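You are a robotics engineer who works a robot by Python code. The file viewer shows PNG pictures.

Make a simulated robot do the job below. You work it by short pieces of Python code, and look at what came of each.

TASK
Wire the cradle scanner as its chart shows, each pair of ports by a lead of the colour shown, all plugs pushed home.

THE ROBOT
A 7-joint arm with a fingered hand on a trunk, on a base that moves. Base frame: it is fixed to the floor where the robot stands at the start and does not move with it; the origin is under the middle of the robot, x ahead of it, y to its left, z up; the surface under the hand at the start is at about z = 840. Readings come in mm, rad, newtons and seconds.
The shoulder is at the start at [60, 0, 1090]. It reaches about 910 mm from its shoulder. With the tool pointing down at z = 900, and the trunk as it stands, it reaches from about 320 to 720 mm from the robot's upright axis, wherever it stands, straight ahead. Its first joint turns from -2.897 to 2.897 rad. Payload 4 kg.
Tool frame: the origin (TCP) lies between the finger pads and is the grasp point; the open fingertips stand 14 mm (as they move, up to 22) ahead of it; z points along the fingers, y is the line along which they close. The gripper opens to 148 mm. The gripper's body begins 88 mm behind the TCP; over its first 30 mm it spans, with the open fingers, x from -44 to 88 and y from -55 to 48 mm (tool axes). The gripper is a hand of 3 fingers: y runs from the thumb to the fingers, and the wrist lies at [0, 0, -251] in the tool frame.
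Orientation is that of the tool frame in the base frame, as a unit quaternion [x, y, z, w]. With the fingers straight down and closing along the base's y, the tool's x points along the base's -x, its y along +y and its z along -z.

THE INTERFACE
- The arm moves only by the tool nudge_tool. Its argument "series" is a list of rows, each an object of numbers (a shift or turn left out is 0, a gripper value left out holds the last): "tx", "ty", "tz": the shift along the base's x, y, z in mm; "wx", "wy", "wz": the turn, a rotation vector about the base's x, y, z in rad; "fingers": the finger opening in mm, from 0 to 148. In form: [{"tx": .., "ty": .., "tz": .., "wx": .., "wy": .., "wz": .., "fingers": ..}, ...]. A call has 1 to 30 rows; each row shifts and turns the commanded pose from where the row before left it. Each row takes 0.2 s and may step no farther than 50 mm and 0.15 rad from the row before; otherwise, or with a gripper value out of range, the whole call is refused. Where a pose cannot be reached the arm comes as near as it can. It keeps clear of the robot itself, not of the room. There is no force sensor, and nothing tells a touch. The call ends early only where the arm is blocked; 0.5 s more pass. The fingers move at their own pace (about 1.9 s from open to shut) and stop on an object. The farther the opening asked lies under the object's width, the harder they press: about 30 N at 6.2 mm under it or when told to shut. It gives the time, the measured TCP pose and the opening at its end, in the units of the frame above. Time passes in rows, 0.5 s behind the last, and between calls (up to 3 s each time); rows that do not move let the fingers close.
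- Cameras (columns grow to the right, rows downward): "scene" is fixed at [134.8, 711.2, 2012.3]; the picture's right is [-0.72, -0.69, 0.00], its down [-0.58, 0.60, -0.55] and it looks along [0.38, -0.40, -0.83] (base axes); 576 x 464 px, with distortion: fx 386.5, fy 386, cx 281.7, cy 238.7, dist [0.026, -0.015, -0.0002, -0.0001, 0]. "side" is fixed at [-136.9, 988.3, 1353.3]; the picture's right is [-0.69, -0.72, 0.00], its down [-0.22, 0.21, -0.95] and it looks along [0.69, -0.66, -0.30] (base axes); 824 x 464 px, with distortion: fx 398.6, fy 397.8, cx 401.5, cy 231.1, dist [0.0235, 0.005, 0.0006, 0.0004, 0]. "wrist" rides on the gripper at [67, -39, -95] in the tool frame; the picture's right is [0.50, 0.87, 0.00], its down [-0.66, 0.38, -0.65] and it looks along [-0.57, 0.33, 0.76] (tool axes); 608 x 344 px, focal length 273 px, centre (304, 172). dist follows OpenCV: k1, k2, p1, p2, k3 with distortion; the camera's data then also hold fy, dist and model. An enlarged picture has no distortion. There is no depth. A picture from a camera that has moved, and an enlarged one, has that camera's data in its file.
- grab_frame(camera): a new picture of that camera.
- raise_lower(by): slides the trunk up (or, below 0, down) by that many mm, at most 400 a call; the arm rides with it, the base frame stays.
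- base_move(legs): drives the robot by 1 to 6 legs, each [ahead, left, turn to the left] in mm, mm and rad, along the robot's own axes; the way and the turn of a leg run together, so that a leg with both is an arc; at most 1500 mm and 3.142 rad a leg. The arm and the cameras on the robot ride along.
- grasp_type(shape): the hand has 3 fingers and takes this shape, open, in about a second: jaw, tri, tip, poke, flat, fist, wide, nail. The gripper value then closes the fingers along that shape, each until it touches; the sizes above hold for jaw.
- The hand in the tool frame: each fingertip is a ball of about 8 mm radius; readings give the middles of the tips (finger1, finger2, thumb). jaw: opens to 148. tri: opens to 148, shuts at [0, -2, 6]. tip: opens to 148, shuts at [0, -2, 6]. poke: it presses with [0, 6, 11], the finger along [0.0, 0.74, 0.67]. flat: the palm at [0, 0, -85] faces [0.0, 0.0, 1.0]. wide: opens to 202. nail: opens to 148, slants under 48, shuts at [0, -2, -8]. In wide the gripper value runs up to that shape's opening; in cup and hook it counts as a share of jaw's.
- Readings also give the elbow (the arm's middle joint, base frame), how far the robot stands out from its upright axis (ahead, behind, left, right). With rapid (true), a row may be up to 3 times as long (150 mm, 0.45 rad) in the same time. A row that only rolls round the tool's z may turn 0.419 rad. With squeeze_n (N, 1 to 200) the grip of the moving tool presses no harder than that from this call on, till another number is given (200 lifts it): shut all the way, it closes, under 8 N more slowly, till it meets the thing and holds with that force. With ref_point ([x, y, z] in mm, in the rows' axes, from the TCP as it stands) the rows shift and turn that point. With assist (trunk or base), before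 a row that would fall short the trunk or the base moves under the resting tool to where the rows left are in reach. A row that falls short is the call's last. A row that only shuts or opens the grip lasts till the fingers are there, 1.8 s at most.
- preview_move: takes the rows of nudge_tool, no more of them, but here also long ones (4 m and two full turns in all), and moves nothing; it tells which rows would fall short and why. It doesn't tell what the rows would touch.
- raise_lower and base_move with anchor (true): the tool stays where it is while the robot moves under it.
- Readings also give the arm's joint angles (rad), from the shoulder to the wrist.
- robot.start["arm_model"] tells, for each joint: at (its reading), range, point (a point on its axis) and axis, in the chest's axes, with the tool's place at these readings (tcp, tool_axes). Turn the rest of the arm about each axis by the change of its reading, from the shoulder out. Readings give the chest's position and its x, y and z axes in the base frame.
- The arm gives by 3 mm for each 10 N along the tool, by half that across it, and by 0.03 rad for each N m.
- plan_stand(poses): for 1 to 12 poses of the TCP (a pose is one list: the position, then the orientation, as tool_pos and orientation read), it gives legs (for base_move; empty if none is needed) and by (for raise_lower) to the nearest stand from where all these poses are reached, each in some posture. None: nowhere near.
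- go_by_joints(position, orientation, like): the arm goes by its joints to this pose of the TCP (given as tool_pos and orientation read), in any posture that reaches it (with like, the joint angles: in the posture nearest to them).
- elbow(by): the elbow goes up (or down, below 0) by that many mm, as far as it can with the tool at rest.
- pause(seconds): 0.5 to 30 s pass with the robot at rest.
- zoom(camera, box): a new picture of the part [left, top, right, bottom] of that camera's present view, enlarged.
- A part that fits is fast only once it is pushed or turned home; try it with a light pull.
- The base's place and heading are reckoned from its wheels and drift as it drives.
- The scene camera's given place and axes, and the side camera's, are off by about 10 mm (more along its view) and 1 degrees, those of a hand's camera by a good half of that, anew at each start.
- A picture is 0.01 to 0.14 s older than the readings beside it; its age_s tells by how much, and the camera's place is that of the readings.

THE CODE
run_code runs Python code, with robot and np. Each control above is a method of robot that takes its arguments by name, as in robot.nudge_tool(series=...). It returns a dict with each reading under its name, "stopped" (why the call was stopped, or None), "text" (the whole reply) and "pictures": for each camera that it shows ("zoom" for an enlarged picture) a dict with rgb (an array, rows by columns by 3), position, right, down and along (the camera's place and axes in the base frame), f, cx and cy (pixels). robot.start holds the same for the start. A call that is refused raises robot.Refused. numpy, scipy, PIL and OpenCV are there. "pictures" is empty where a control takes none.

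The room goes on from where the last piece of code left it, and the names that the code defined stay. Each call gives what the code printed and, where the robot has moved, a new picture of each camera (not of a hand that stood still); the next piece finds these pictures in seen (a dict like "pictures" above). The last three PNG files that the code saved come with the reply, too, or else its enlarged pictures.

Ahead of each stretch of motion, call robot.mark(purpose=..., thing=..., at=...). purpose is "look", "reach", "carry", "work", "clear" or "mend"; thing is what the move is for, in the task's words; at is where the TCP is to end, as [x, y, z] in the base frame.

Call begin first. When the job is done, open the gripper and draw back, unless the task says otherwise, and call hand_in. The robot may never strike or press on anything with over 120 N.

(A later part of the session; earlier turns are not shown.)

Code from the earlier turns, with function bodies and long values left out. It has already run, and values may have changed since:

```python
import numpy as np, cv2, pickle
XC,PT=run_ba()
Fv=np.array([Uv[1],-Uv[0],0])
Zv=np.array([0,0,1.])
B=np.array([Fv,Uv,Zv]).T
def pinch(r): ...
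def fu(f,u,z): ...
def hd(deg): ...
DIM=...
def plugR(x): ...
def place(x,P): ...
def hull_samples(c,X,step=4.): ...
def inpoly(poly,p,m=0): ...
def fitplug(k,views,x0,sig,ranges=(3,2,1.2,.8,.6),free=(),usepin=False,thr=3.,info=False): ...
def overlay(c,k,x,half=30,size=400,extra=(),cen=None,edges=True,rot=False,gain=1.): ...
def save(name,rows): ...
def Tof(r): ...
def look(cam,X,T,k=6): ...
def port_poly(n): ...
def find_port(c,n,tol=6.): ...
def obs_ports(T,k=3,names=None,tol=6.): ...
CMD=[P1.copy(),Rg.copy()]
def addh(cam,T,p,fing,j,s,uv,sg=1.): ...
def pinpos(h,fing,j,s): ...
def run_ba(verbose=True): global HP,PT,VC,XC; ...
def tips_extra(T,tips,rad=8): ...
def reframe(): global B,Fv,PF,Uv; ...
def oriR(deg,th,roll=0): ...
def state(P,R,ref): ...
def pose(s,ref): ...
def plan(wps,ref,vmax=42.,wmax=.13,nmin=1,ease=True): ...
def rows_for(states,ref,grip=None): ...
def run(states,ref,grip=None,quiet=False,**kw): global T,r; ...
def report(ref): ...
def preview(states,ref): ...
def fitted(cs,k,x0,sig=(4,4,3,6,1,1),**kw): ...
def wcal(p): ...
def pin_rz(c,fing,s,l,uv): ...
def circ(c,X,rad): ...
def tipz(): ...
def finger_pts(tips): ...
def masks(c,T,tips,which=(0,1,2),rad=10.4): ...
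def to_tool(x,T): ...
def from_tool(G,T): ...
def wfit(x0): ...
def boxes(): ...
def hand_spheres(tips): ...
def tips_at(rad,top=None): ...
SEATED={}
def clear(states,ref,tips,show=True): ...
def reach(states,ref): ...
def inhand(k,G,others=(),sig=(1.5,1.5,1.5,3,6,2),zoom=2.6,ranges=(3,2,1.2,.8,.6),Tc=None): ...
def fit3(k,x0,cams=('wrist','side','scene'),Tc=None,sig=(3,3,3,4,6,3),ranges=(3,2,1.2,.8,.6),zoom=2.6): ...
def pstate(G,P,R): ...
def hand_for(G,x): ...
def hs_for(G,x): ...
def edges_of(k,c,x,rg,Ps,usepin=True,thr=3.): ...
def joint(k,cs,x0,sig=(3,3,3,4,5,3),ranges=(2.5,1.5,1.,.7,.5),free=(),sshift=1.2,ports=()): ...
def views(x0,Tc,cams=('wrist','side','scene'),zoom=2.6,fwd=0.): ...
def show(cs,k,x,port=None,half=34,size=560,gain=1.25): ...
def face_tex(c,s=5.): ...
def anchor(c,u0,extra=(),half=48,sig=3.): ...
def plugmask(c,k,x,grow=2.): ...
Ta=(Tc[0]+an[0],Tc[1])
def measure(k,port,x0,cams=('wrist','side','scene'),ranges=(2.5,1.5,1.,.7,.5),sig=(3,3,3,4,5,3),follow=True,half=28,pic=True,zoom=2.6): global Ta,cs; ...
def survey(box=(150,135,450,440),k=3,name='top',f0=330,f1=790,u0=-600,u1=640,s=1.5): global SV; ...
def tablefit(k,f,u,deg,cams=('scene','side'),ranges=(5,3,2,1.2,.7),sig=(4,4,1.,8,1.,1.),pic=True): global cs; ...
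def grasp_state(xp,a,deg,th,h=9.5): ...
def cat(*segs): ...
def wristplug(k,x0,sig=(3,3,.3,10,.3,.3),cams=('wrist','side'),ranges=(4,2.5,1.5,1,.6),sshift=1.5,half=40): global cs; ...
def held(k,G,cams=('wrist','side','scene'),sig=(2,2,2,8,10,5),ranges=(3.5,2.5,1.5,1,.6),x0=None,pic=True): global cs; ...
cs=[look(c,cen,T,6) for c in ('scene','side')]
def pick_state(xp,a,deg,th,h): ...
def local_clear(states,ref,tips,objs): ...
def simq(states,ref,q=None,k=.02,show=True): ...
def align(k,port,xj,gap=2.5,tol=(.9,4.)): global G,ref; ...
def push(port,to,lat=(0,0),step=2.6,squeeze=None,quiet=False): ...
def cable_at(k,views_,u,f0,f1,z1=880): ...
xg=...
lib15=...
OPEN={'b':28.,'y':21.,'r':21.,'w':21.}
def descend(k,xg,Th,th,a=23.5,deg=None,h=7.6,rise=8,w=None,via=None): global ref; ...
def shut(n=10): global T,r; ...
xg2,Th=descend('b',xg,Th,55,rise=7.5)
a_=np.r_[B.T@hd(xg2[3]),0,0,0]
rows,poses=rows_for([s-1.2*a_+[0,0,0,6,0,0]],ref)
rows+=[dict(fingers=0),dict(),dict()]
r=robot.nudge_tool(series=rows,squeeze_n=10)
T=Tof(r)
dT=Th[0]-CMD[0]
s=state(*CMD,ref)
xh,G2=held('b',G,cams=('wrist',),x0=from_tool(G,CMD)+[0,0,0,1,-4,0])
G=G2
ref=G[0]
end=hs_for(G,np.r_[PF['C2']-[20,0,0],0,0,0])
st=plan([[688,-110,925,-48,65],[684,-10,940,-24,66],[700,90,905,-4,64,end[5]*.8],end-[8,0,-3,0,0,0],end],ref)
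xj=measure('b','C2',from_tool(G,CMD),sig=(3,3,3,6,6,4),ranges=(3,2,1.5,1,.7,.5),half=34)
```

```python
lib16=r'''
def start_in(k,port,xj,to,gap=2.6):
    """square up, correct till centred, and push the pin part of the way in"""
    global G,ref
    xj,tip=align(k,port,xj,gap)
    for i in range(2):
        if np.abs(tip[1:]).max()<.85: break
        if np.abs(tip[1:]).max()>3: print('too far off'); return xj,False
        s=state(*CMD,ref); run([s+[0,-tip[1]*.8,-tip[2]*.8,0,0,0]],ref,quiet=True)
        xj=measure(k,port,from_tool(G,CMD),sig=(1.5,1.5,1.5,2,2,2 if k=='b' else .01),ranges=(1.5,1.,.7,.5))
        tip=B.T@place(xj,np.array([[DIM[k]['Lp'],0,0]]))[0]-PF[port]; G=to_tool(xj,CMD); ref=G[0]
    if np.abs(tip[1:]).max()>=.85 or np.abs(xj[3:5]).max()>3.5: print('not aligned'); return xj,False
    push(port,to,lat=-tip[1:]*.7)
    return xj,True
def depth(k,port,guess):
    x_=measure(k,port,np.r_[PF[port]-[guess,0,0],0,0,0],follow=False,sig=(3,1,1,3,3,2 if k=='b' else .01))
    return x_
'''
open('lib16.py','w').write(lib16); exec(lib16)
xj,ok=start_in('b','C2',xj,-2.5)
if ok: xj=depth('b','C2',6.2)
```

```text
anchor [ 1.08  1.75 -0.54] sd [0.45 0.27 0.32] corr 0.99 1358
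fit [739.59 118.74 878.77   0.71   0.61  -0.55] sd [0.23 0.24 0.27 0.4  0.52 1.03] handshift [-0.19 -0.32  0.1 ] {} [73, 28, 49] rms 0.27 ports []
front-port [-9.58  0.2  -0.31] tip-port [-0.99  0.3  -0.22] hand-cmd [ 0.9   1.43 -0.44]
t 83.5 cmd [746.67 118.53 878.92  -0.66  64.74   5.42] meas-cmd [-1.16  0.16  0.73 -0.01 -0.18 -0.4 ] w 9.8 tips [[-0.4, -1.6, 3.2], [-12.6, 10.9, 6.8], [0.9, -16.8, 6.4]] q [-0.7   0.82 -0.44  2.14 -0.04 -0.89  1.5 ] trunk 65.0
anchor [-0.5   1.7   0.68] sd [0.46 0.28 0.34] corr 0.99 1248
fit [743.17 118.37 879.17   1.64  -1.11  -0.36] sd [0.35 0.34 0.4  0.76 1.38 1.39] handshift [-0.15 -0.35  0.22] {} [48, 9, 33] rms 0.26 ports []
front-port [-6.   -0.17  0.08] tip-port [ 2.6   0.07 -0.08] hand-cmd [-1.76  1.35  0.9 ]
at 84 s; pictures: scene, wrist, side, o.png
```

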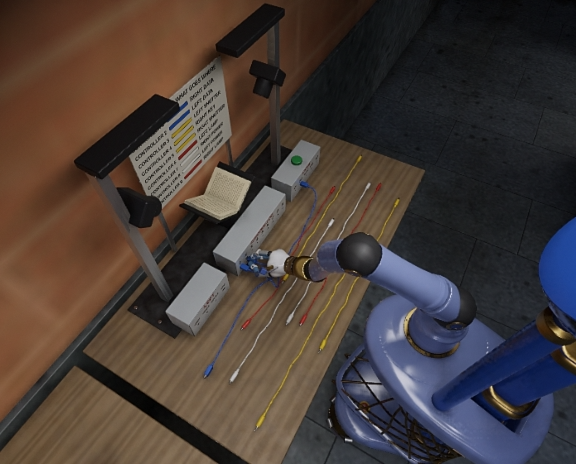

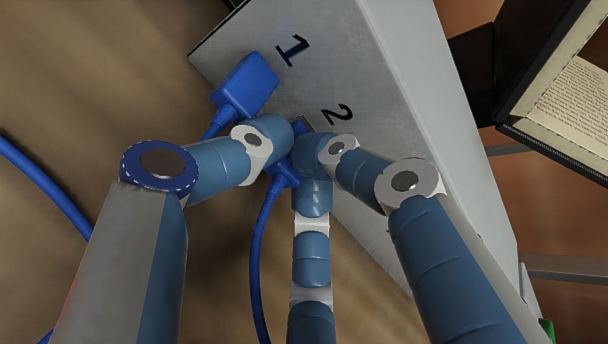

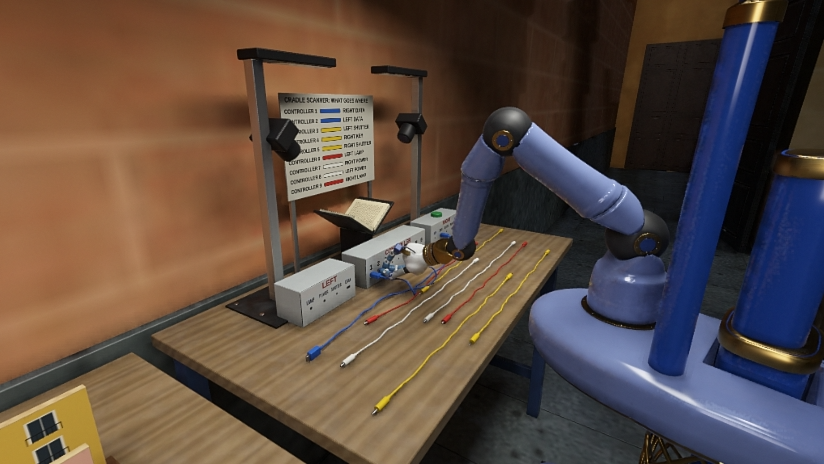

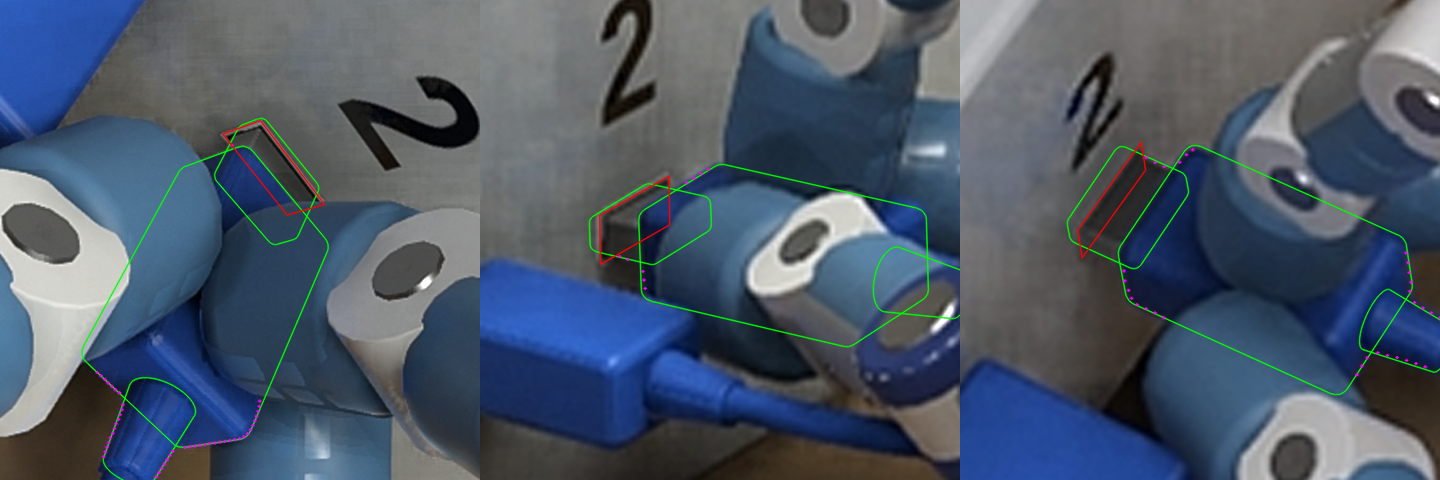

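```python
lib17=r'''
def pull_check(k,port,xj):
    """from the pushed state: go back till the arm pulls with some 4 N"""
    lag=(CMD[0]-Ta[0])@Fv+FREE
    s=state(*CMD,ref); d=max(lag,0)+1.9
    n=max(int(np.ceil(d/3.2)),2); run([s-[d*(i+1)/n,0,0,0,0,0] for i in range(n)],ref)
    return depth(k,port,.1)
'''
open('lib17.py','w').write(lib17); exec(lib17)
FREE=0.9
push('C2',6.5,lat=(0,-.6),squeeze=14,step=2.2)
xj=depth('b','C2',1.5)
gap=PF['C2'][0]-xj[0]
if gap<3:
    push('C2',6.5+gap+2.2,step=2); xj=depth('b','C2',.1)
    if PF['C2'][0]-xj[0]<.45: xj=pull_check('b','C2',xj)
```

```text
t 85.2 cmd [755.67 118.53 878.32  -0.66  64.74   5.42] meas-cmd [-3.79 -0.68  1.5  -0.05 -0.24 -0.38] w 10.8 tips [[-1.8, -0.8, 2.8], [-11.4, 9.2, 5.2], [0.1, -15.9, 5.3]] q [-0.69  0.83 -0.43  2.12 -0.04 -0.87  1.51] trunk 65.0
anchor [0.33 1.41 1.65] sd [0.19 0.1  0.16] corr 0.99 1005
fit [748.88 118.39 878.85   1.87  -2.14   0.23] sd [0.41 0.44 0.66 0.82 1.49 1.52] handshift [-0.25 -0.13  0.05] {} [43, 3, 26] rms 0.25 ports []
front-port [-0.29 -0.15 -0.23] tip-port [ 8.3   0.13 -0.55] hand-cmd [-3.64  1.28  1.7 ]
t 86.0 cmd [758.16 118.53 878.32  -0.66  64.74   5.42] meas-cmd [ 1.24  0.07  3.81 -0.11  0.21 -0.27] w 8.3 tips [[-9.3, -4.7, -2.9], [-4.1, 6.7, 3.8], [-0.3, -11.7, 4.1]] q [-0.68  0.83 -0.43  2.1  -0.04 -0.86  1.51] trunk 65.0
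anchor [-0.73  1.99  2.77] sd [0.22 0.15 0.2 ] corr 0.99 963
fit [748.36 118.53 879.09  -0.03  -0.39   0.01] sd [0.6  0.89 0.96 2.07 2.58 1.94] handshift [-0.05 -0.   -0.02] {} [8, 0, 4] rms 0.26 ports []
front-port [-0.81 -0.01  0.01] tip-port [ 7.79 -0.02 -0.05] hand-cmd [0.41 1.98 2.75]
at 86 s; pictures: scene, wrist, side, o.png
```

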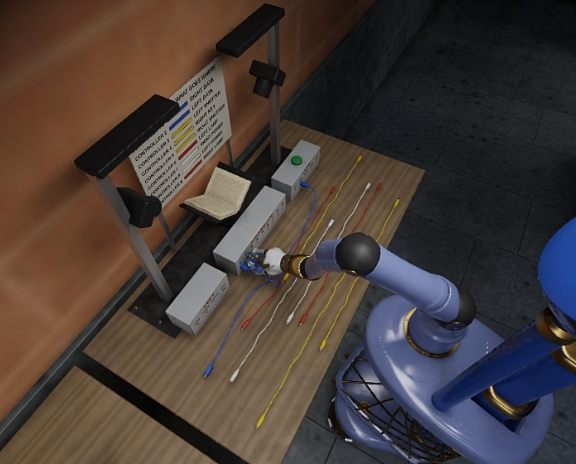

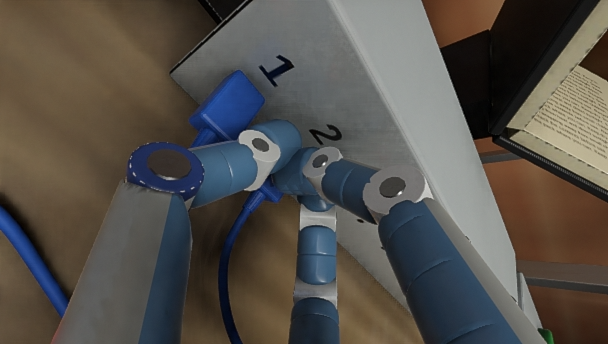

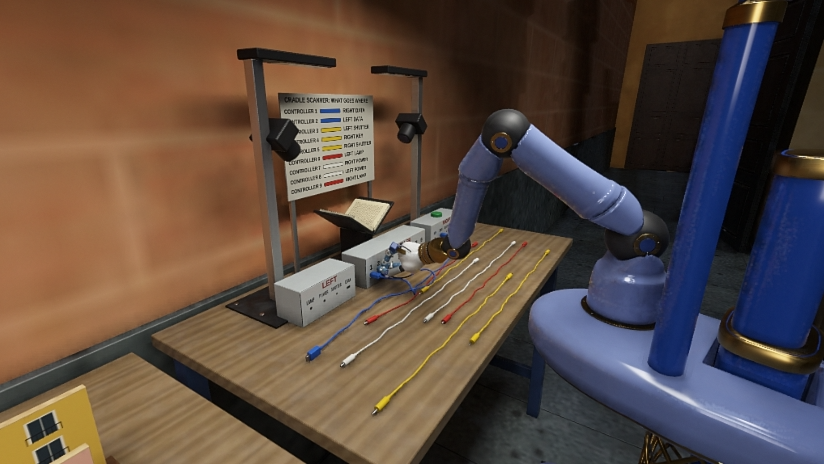

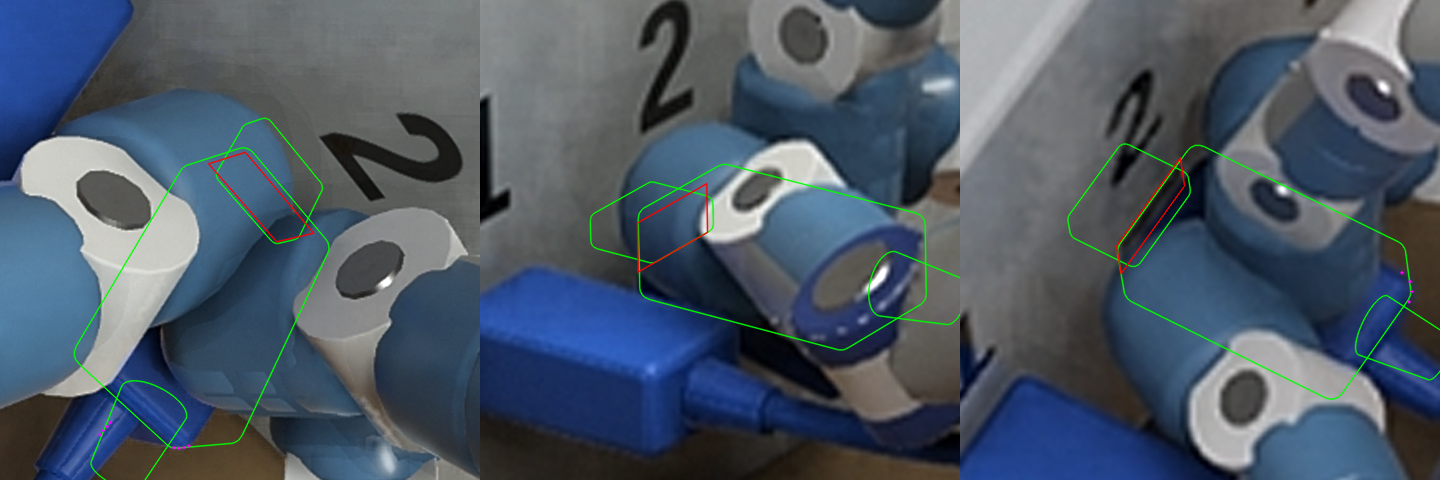

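```python
for c in cs: c['masks']=[]
for x0 in ([-2,0,0,0,6,0],[-1,0,0,0,0,0],[-4,0,-1,0,10,0]):
    xj,tip,dh=joint('b',cs,np.r_[PF['C2'],0,0,0]+x0,sig=(3,1,1.5,4,8,3),sshift=.3,ranges=(4,3,2,1,.6)); print(xj[:3]-PF['C2'])
save('o',[[overlay(c,'b',xj,half=42,size=600,gain=1.4,cen=PT['C2']-Fv*25) for c in cs]])
print((np.array(r['fingertips'])@Ta[1].T+Ta[0]-PT['C2'])@B)
```

```text
fit [748.12 118.94 878.4    0.09  11.17   1.23] sd [0.41 0.67 0.95 1.31 2.45 2.56] handshift [-0.05 -0.17  0.12] {} [41, 3, 23] rms 0.27 ports []
[-1.05  0.4  -0.68]
fit [748.17 118.83 878.15  -0.18  10.61   1.02] sd [0.39 0.65 0.93 1.3  2.41 2.51] handshift [-0.03 -0.17  0.12] {} [39, 4, 24] rms 0.29 ports []
[-1.    0.28 -0.93]
fit [748.17 118.81 878.1   -0.08  10.79   0.85] sd [0.38 0.63 0.92 1.26 2.33 2.67] handshift [-0.05 -0.17  0.11] {} [42, 5, 24] rms 0.27 ports []
[-1.    0.26 -0.98]
[[-23.61   0.58   9.43]
 [-13.33  -7.38  15.16]
 [-15.31  10.9   11.3 ]]
at 86 s; pictures: o.png
```

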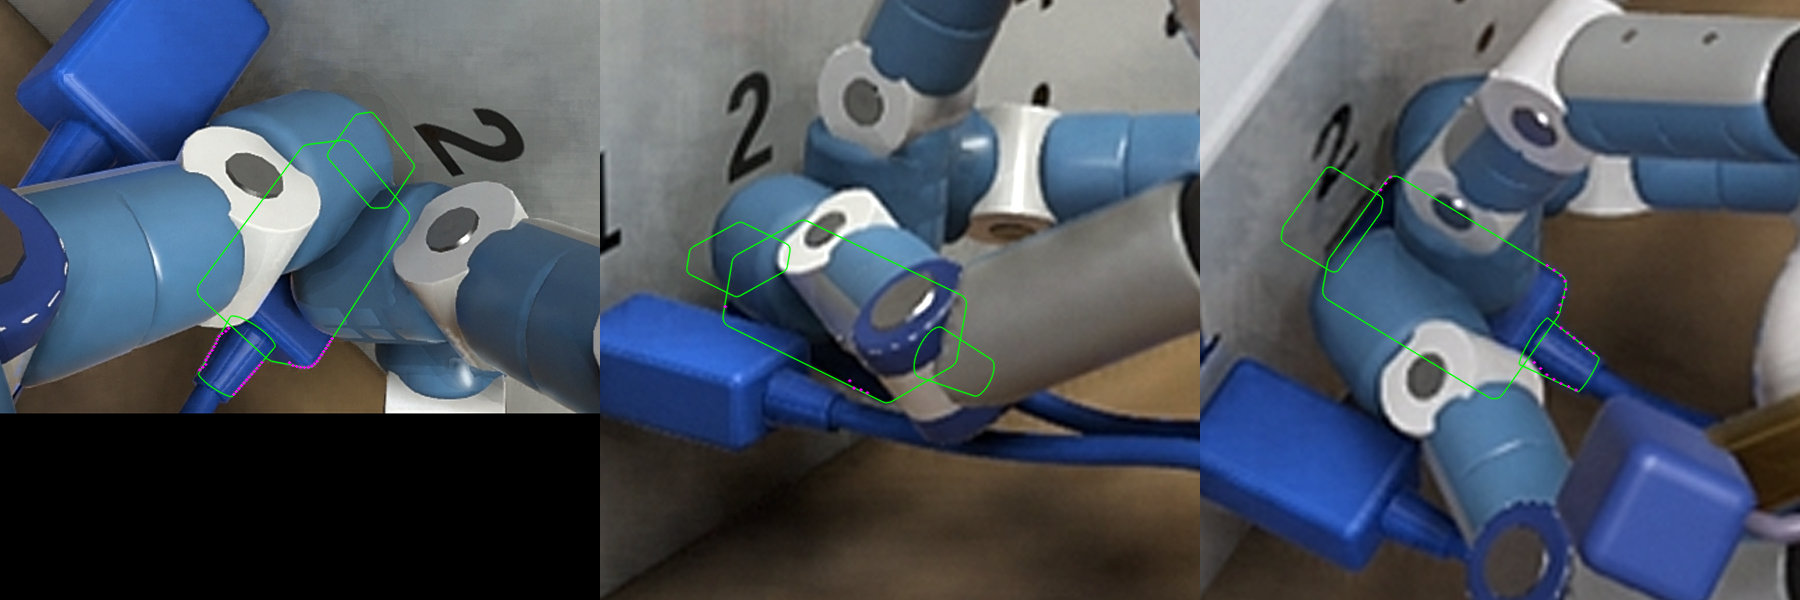

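```python
robot.mark(purpose='mend',thing='blue plug in CONTROLLER 2',at=list(CMD[0]-Fv*12+Zv*12))
s=state(*CMD,ref); d=lambda f,z:s+[f,0,z,0,0,0]
gr=[6,6,6,6,20,20,20]
run([d(0,4),d(0,7),d(-1,9),d(-5,10),d(-10,11),d(-15,12),d(-18,12)],ref,grip=lambda i,n:gr[i])
xj=depth('b','C2',.3)
```

```text
t 87.8 cmd [740.16 118.53 890.32  -0.66  64.74   5.42] meas-cmd [ 2.08  1.72 -0.22 -0.14 -0.05 -0.43] w 19.8 tips [[15.0, 9.4, 6.1], [-15.3, 8.8, 5.9], [0.1, -17.9, 6.4]] q [-0.7   0.78 -0.44  2.17 -0.04 -0.88  1.49] trunk 65.0
anchor [-1.1   2.17  0.22] sd [0.1  0.07 0.1 ] corr 0.99 1879
fit [748.04 118.34 878.48   2.52   3.1    0.49] sd [0.3  0.25 0.34 0.52 0.81 1.62] handshift [-0.15 -0.11  0.09] {} [78, 15, 46] rms 0.28 ports []
front-port [-1.13 -0.2  -0.6 ] tip-port [ 7.45  0.18 -0.13] hand-cmd [0.85 2.06 0.32]
at 88 s; pictures: scene, wrist, side, o.png
```

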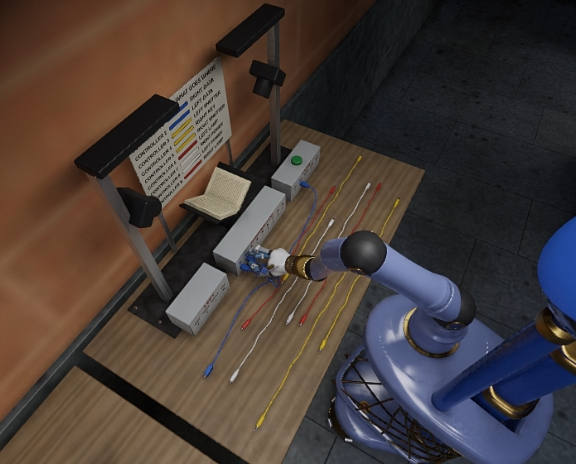

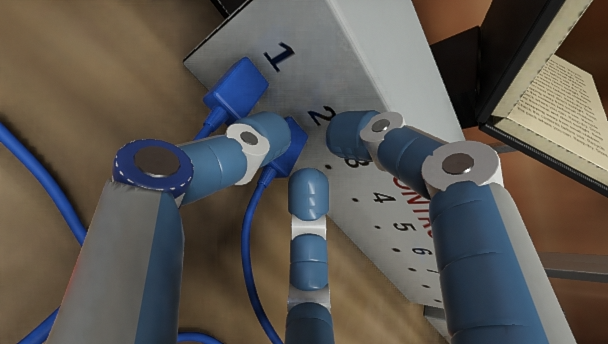

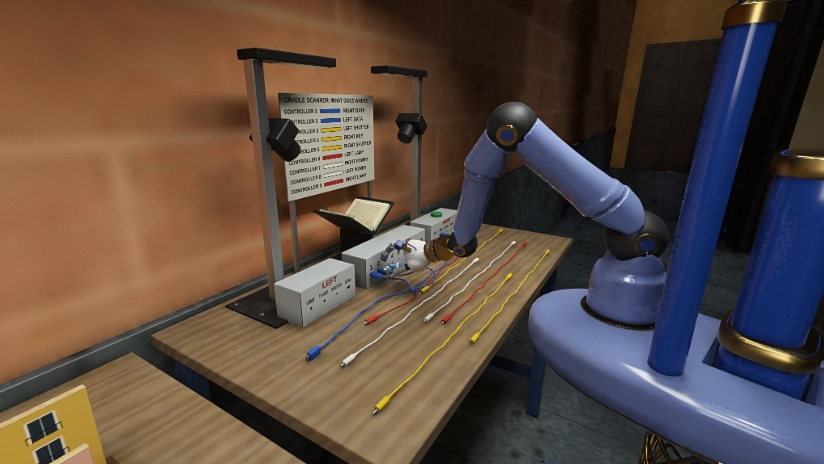

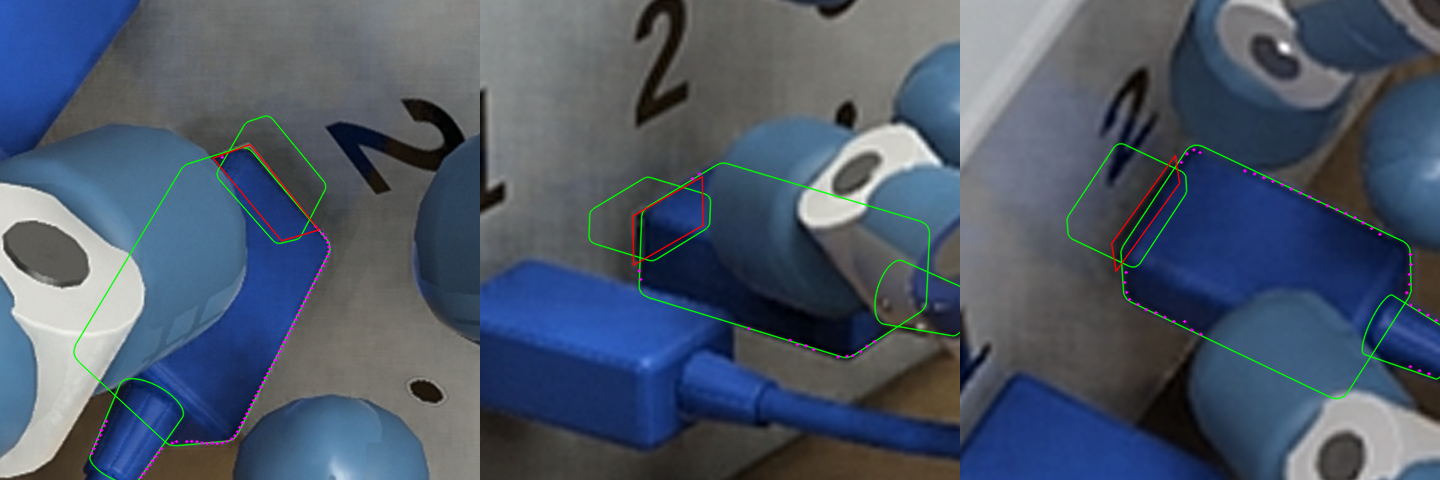

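```python
off=np.r_[B.T@(Ta[0]-CMD[0]),0,0,0]
ref=pinch(13.8); s=state(*CMD,ref); rear=B.T@place(xj,np.array([[-29.8,0,0]]))[0]; print(s,rear)
p0=np.r_[rear-[11,0,0],0,63,0]-off
st=plan([p0+[-1,0,9,0,0,0],p0],ref,vmax=8,nmin=4)
st+=[p0+[3.7,0,0,0,0,0],p0+[6,.4,.2,0,0,0],p0+[8.3,.8,.4,0,0,0],p0+[10.5,1.2,.5,0,0,0]]
clear(st,ref,tips_at(13.8))
robot.mark(purpose='work',thing='blue plug into CONTROLLER 2',at=list(pose(st[-1],ref)[0]))
run(st,ref,grip=11.6)
xj=depth('b','C2',.3); print((np.array(r['fingertips'])@Ta[1].T+Ta[0]-PT['C2'])@B)
```

```text
[716.67 117.69 897.22  -0.66  64.74   5.42] [718.32 117.03 876.87]
clearance {'box1': (14.7, 'tip0', 9), 'C1': (8.3, 'dist2', 9)}
t 90.1 cmd [716.97 116.18 877.06   0.    63.     0.  ] meas-cmd [-3.43  0.1   0.07  0.15 -0.13 -0.11] w 11.4 tips [[11.1, 5.7, 6.2], [-13.3, 7.2, 6.2], [-0.2, -14.5, 6.3]] q [-0.74  0.84 -0.47  2.15 -0.01 -0.86  1.43] trunk 65.0
anchor [-0.39  1.51 -0.47] sd [0.33 0.2  0.19] corr 1.00 1365
fit [748.37 117.86 878.41   2.22   3.32   0.57] sd [0.32 0.26 0.29 0.82 0.98 1.44] handshift [-0.2  -0.14  0.14] {} [33, 23, 38] rms 0.35 ports []
front-port [-0.8  -0.68 -0.68] tip-port [ 7.78 -0.35 -0.18] hand-cmd [-4.    1.37 -0.33]
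[[-27.22  -0.34  14.78]
 [-36.48 -13.89  -3.33]
 [-36.23  11.45  -2.99]]
at 90 s; pictures: scene, wrist, side, o.png
```

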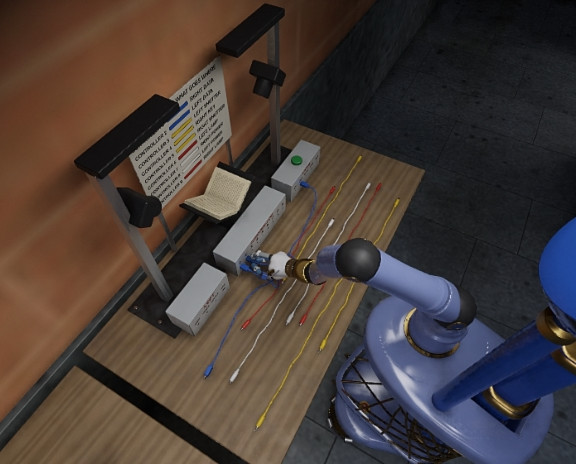

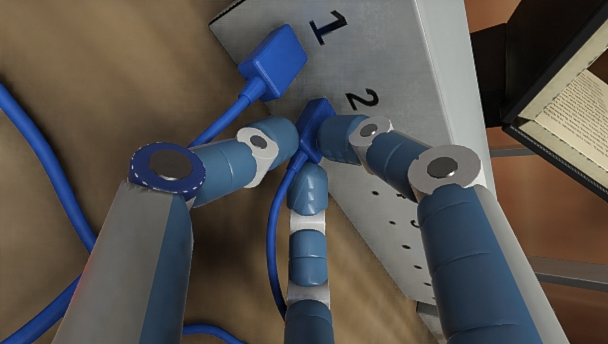

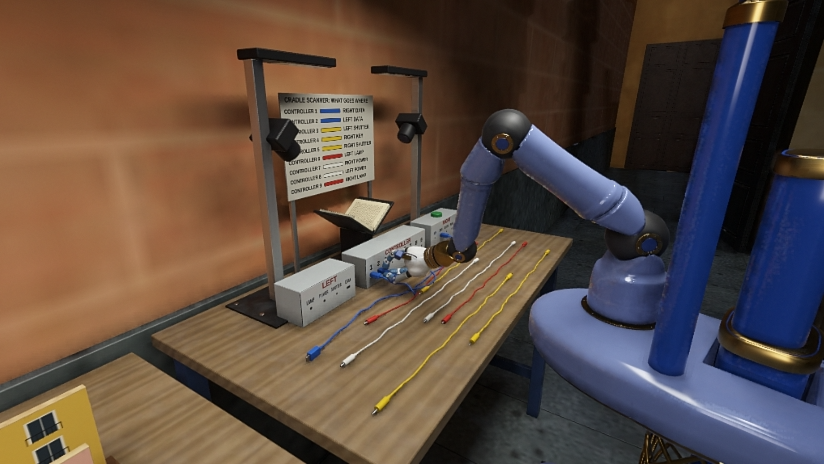

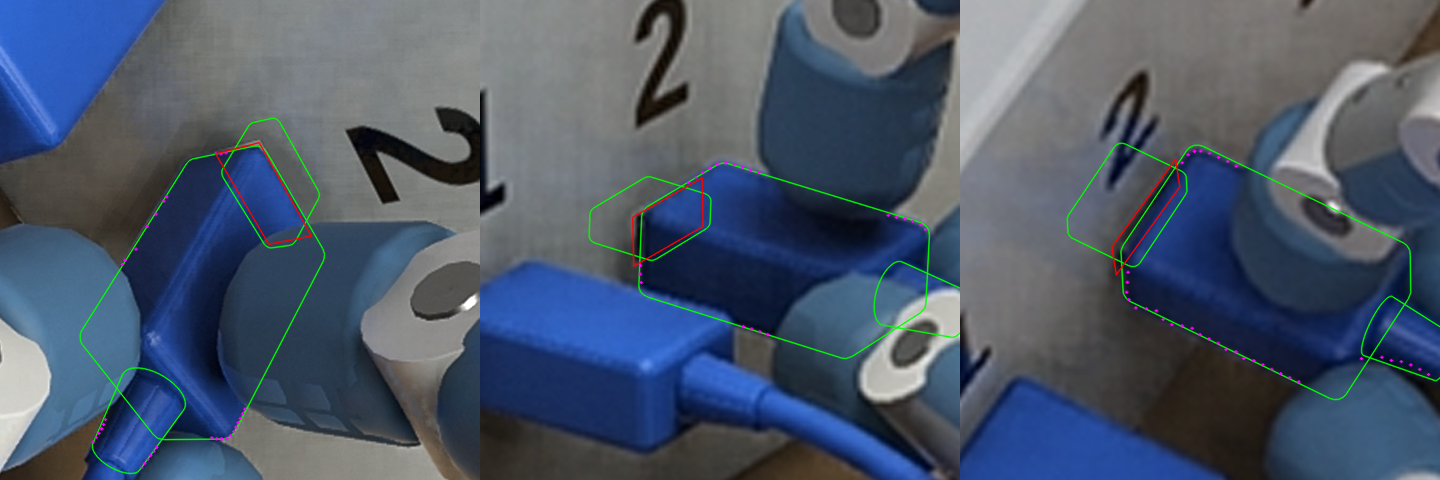

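```python
s=state(*CMD,ref)
run([s+[0,.7,1.3,0,0,0],s+[.5,1.5,2.8,0,0,0],s+[1.5,1.5,2.8,0,0,0],s+[2.5,1.5,2.8,0,0,0]],ref)
xj=depth('b','C2',.3); print((np.array(r['fingertips'])@Ta[1].T+Ta[0]-PT['C2'])@B)
```

```text
t 91.1 cmd [719.47 117.68 879.86   0.    63.     0.  ] meas-cmd [-4.96 -1.15  1.36 -0.23 -0.27 -0.16] w 11.8 tips [[11.1, 5.7, 6.2], [-13.3, 6.8, 6.2], [-0.2, -14.5, 6.3]] q [-0.74  0.83 -0.47  2.15 -0.   -0.84  1.43] trunk 65.0
anchor [0.17 0.43 0.41] sd [0.32 0.2  0.2 ] corr 0.99 1210
fit [748.46 117.9  878.86   4.9   -0.56   0.99] sd [0.31 0.23 0.28 0.79 0.89 1.39] handshift [-0.26 -0.12  0.18] {} [59, 23, 34] rms 0.31 ports []
front-port [-0.71 -0.64 -0.22] tip-port [ 7.86  0.09 -0.31] hand-cmd [-5.01  0.31  0.59]
[[-25.7    0.03  18.48]
 [-35.18 -13.14   0.22]
 [-34.67  11.86   0.72]]
at 91 s; pictures: scene, wrist, side, o.png
```

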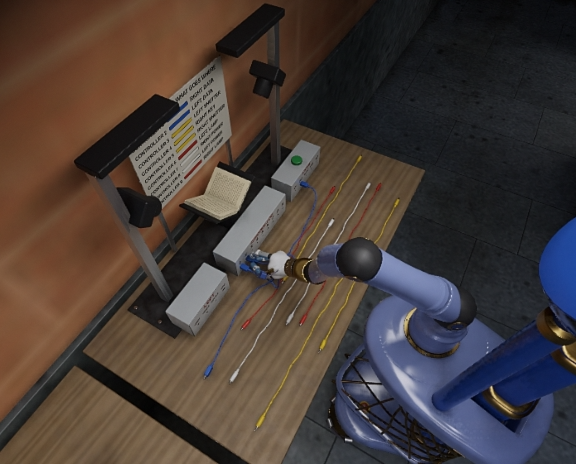

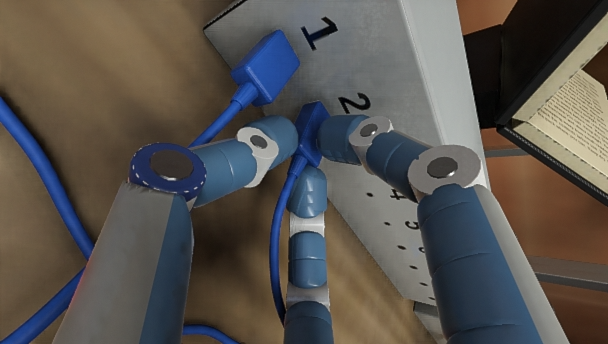

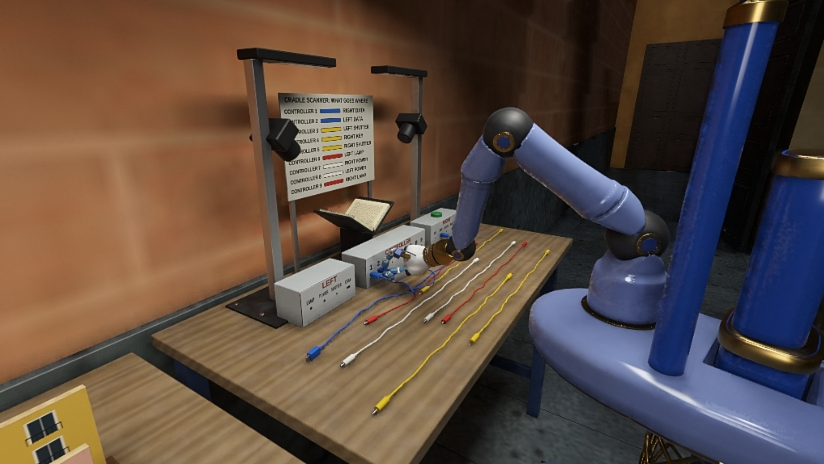

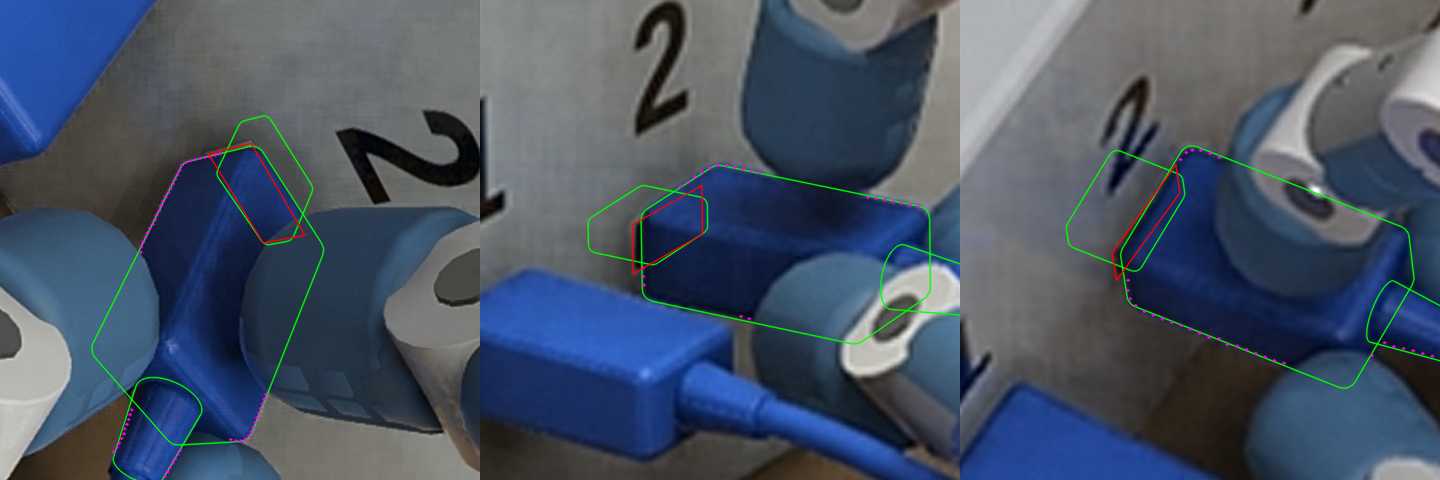

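```python
s=state(*CMD,ref)
run([s+[0,1.5,-.2,0,0,0],s+[0,3,-.3,0,0,0],s+[0,4,-.3,0,0,0]],ref)
xj=depth('b','C2',.3); print((np.array(r['fingertips'])@Ta[1].T+Ta[0]-PT['C2'])@B)
```

```text
t 92.2 cmd [719.47 121.68 879.56   0.    63.     0.  ] meas-cmd [-5.56 -2.04  0.26 -0.43 -0.39 -0.2 ] w 11.4 tips [[11.1, 5.7, 6.2], [-12.9, 6.9, 5.6], [-0.2, -14.5, 6.3]] q [-0.75  0.83 -0.47  2.15  0.02 -0.84  1.42] trunk 65.0
anchor [ 0.12 -0.61  0.07] sd [0.31 0.2  0.2 ] corr 1.00 1042
fit [749.49 118.49 878.81  -0.17  -0.2    0.12] sd [0.35 0.24 0.31 0.76 0.92 1.64] handshift [-0.26 -0.05  0.1 ] {} [41, 18, 35] rms 0.32 ports []
front-port [ 0.32 -0.06 -0.27] tip-port [ 8.92 -0.08 -0.3 ] hand-cmd [-5.64 -0.66  0.17]
[[-26.31   3.03  17.73]
 [-36.22  -9.99   0.13]
 [-35.28  14.88  -0.01]]
at 92 s; pictures: scene, wrist, side, o.png
```

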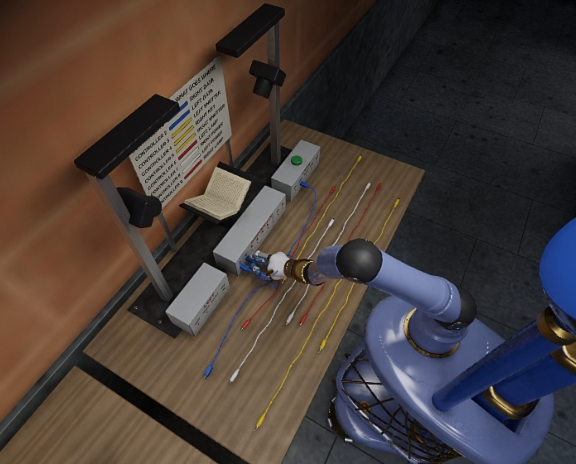

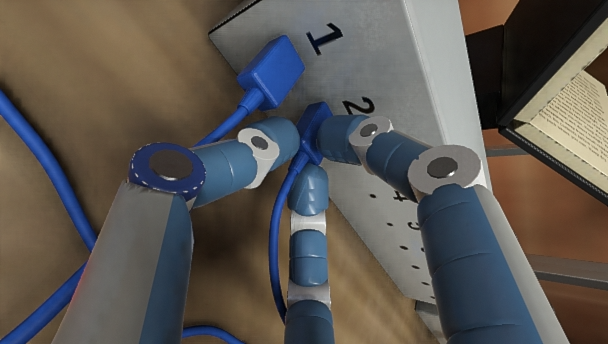

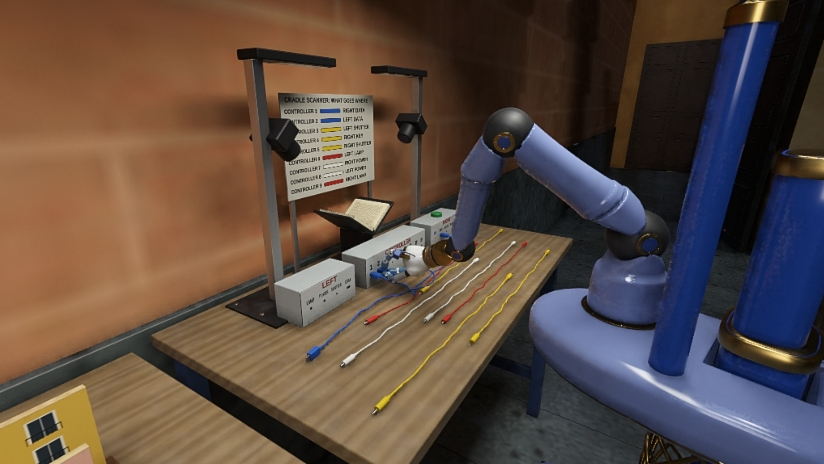

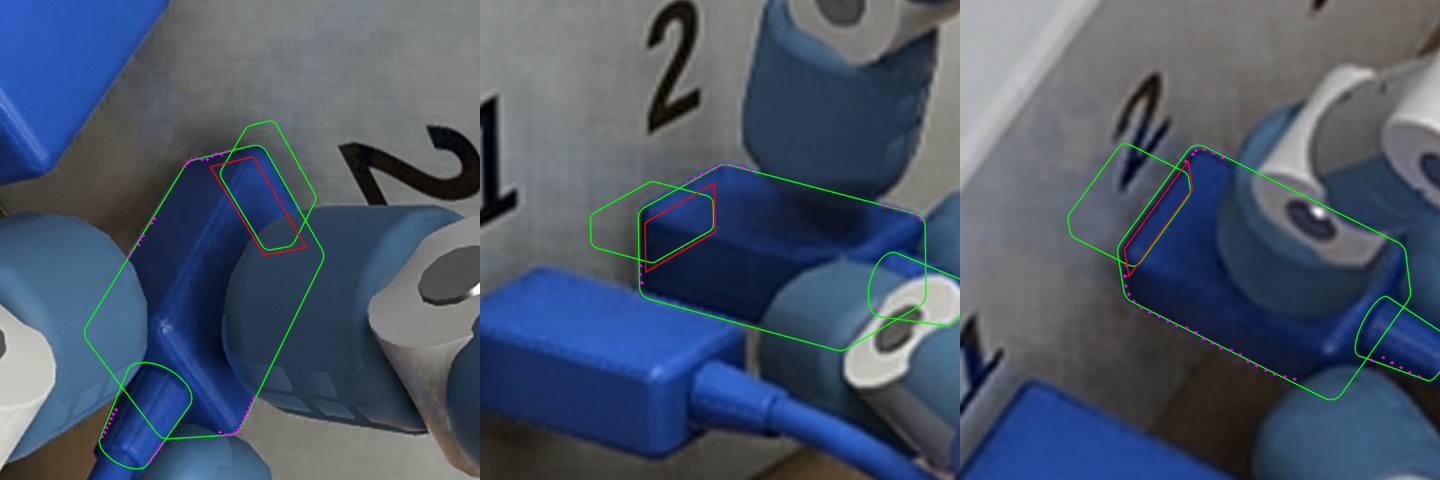

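```python
robot.mark(purpose='clear',thing='blue plug in CONTROLLER 2',at=list(CMD[0]-Fv*20+Zv*20))
s=state(*CMD,ref)
run([s+[-4,-1,0,0,0,0],s+[-9,-3,1,0,0,0],s+[-14,-4,10,0,0,0],s+[-20,-2,26,2,0,0]],ref,grip=lambda i,n:11.6 if i<3 else 20)
def seatcheck(names,pic=True,cams=('side','scene')):
    rows=[]
    for n in names:
        k=SEATED.get(n,KIND[n]); x0=np.r_[PF[n],0,0,0]; cen=PT[n]-Fv*18
        cs_=[look(c,cen,T,6) for c in cams]
        for c in cs_:
            c['masks']=masks(c,T,r['fingertips'])
            for m,kk in SEATED.items():
                if 0<PF[m][1]-PF[n][1]<110: c['masks']+=plugmask(c,kk,np.r_[PF[m],0,0,0],.3)
        import io,contextlib
        with contextlib.redirect_stdout(io.StringIO()): x_,tip,_=joint(k,cs_,x0,sig=(3,.4,.4,4,4,2 if k=='b' else .01),ranges=(2,1.5,1,.6))
        print(n,'front-port',x_[:3]-PF[n],'angles',x_[3:],[len(c['edges']) for c in cs_])
        rows+=[overlay(c,k,x0,half=26,size=300,gain=1.3,cen=cen,edges=False) for c in cs_]
    if pic: save('seat',[rows[i:i+6] for i in range(0,len(rows),6)])
KIND=dict(LLAMP='r',LPOWER='w',LSHUT='y',LDATA='b',C1='b',C2='b',C3='y',C4='y',C5='y',C6='r',C7='w',C8='w',C9='r',RKEY='y',RDATA='b',RSHUT='y',RPOWER='w',RLAMP='r')
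SEATED['C2']='b'
seatcheck(['C1','C2','RDATA'])
survey(box=(170,150,400,400),k=4,f0=480,f1=790,u0=-420,u1=560,s=1.8)
```

```text
t 93.6 cmd [699.47 119.68 905.56   2.    63.     0.  ] meas-cmd [-0.77 -0.19  0.78  0.02  0.19  0.01] w 20.3 tips [[15.6, 8.2, 6.4], [-15.3, 8.8, 5.0], [0.1, -18.1, 6.1]] q [-0.74  0.73 -0.47  2.23 -0.07 -0.86  1.41] trunk 65.0
C1 front-port [ 0.09  0.05 -0.02] angles [-0.41 -0.14  1.26] [78, 75]
C2 front-port [-0.27 -0.03  0.27] angles [-0.47 -4.81  0.43] [49, 61]
RDATA front-port [-0.07 -0.12  0.  ] angles [-1.14 -0.48  0.34] [11, 68]
at 94 s; pictures: scene, wrist, side, seat.png, top.png
```

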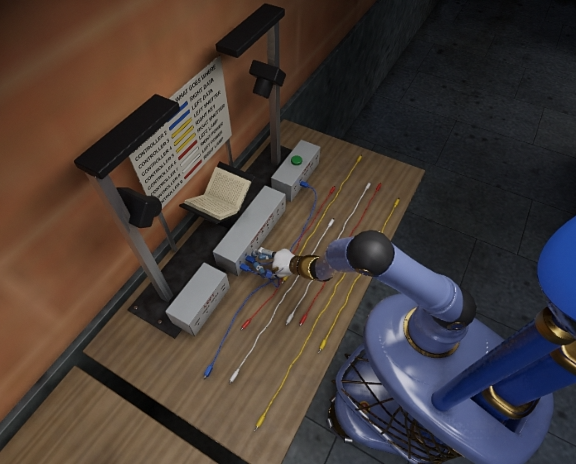

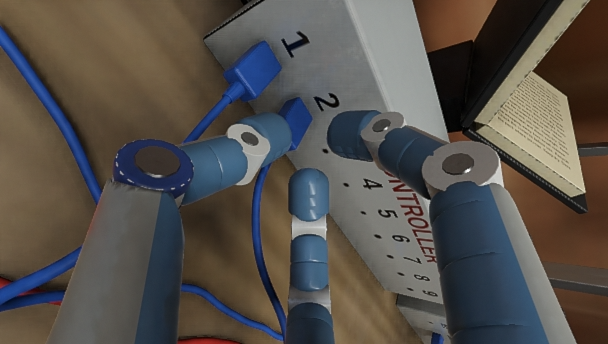

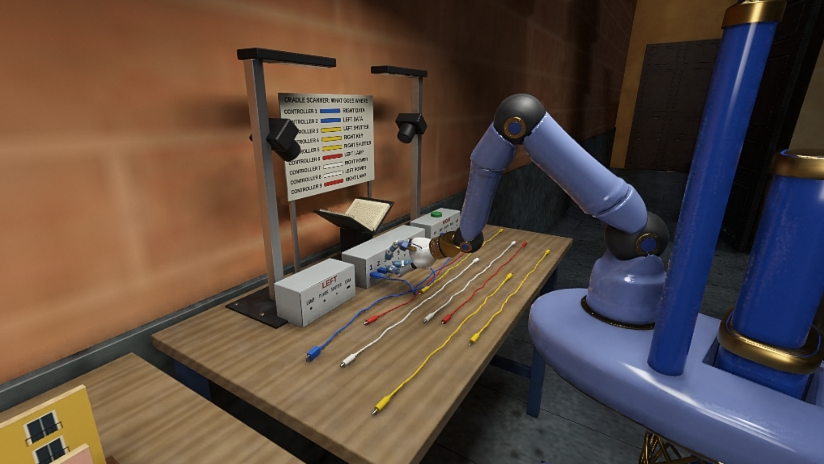

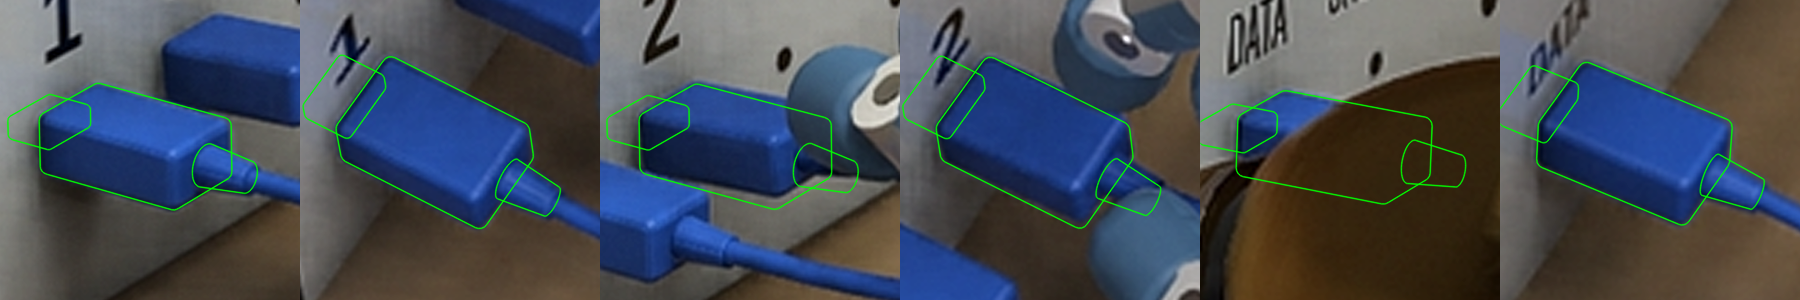

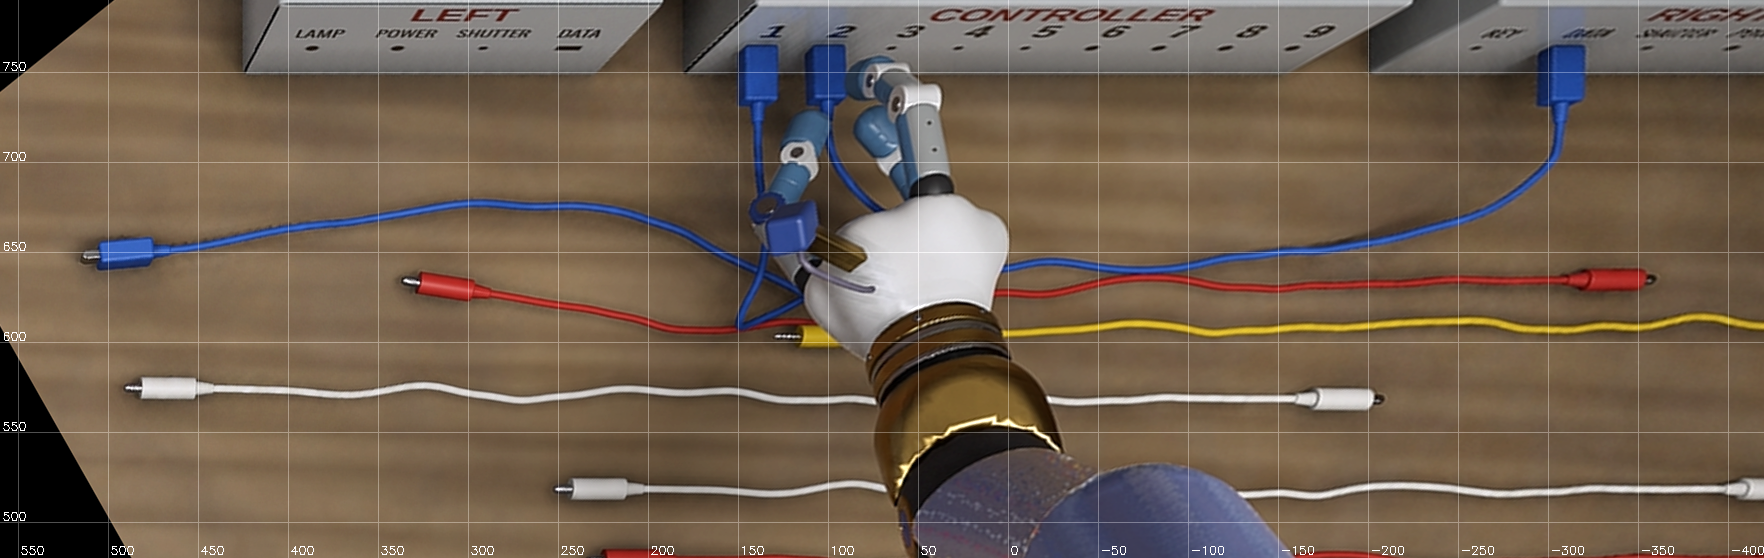

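```python
xj=depth('b','C2',.3); off=np.r_[B.T@(Ta[0]-CMD[0]),0,0,0]
ref=pinch(20.3); P_=B.T@place(xj,np.array([[-25.5,0,1.5]]))[0]
gs=np.r_[P_,3.5,64,0]-off
robot.mark(purpose='work',thing='blue plug in CONTROLLER 2, light pull',at=list(pose(gs,ref)[0]))
st=plan([gs+[-1,0,13,0,0,0],gs],ref,vmax=10,nmin=4); clear(st,ref,tips_at(20.3))
run(st,ref,grip=24.6)
xj=depth('b','C2',.3); print((np.array(r['fingertips'])@Ta[1].T+Ta[0]-PT['C2'])@B)
```

```text
anchor [-0.19  1.44  0.19] sd [0.16 0.09 0.13] corr 0.99 1981
fit [748.64 118.79 879.68   0.    -4.     1.24] sd [0.22 0.2  0.21 0.46 0.53 1.09] handshift [-0.06 -0.27  0.12] {} [51, 52, 58] rms 0.26 ports []
front-port [-0.53  0.25  0.6 ] tip-port [ 8.05  0.25 -0.  ] hand-cmd [-1.05  1.18  0.31]
clearance {'C1': (0.1, 'dist2', 6), 'C2': (-0.4, 'tip2', 6), 'box1': (3.4, 'tip0', 6)}
t 95.4 cmd [724.36 117.58 882.64   3.5   64.     0.  ] meas-cmd [ 0.74  0.37 -0.09 -0.06  0.32 -0.06] w 24.5 tips [[16.9, 9.9, 6.0], [-18.3, 10.0, 6.1], [-1.2, -19.8, 5.8]] q [-0.7   0.83 -0.46  2.13 -0.1  -0.88  1.44] trunk 65.0
anchor [-0.46  1.35  0.31] sd [0.15 0.15 0.11] corr 0.99 2526
fit [748.74 118.62 879.42   0.61  -3.44  -0.32] sd [0.28 0.25 0.27 0.45 0.54 1.14] handshift [-0.16 -0.17  0.18] {} [84, 24, 38] rms 0.19 ports []
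front-port [-0.43  0.08  0.33] tip-port [ 8.15  0.17 -0.18] hand-cmd [0.05 1.18 0.48]
[[-11.83   0.89  30.85]
 [-23.84 -17.59   3.4 ]
 [-26.21  16.69   3.41]]
at 95 s; pictures: scene, wrist, side, o.png
```

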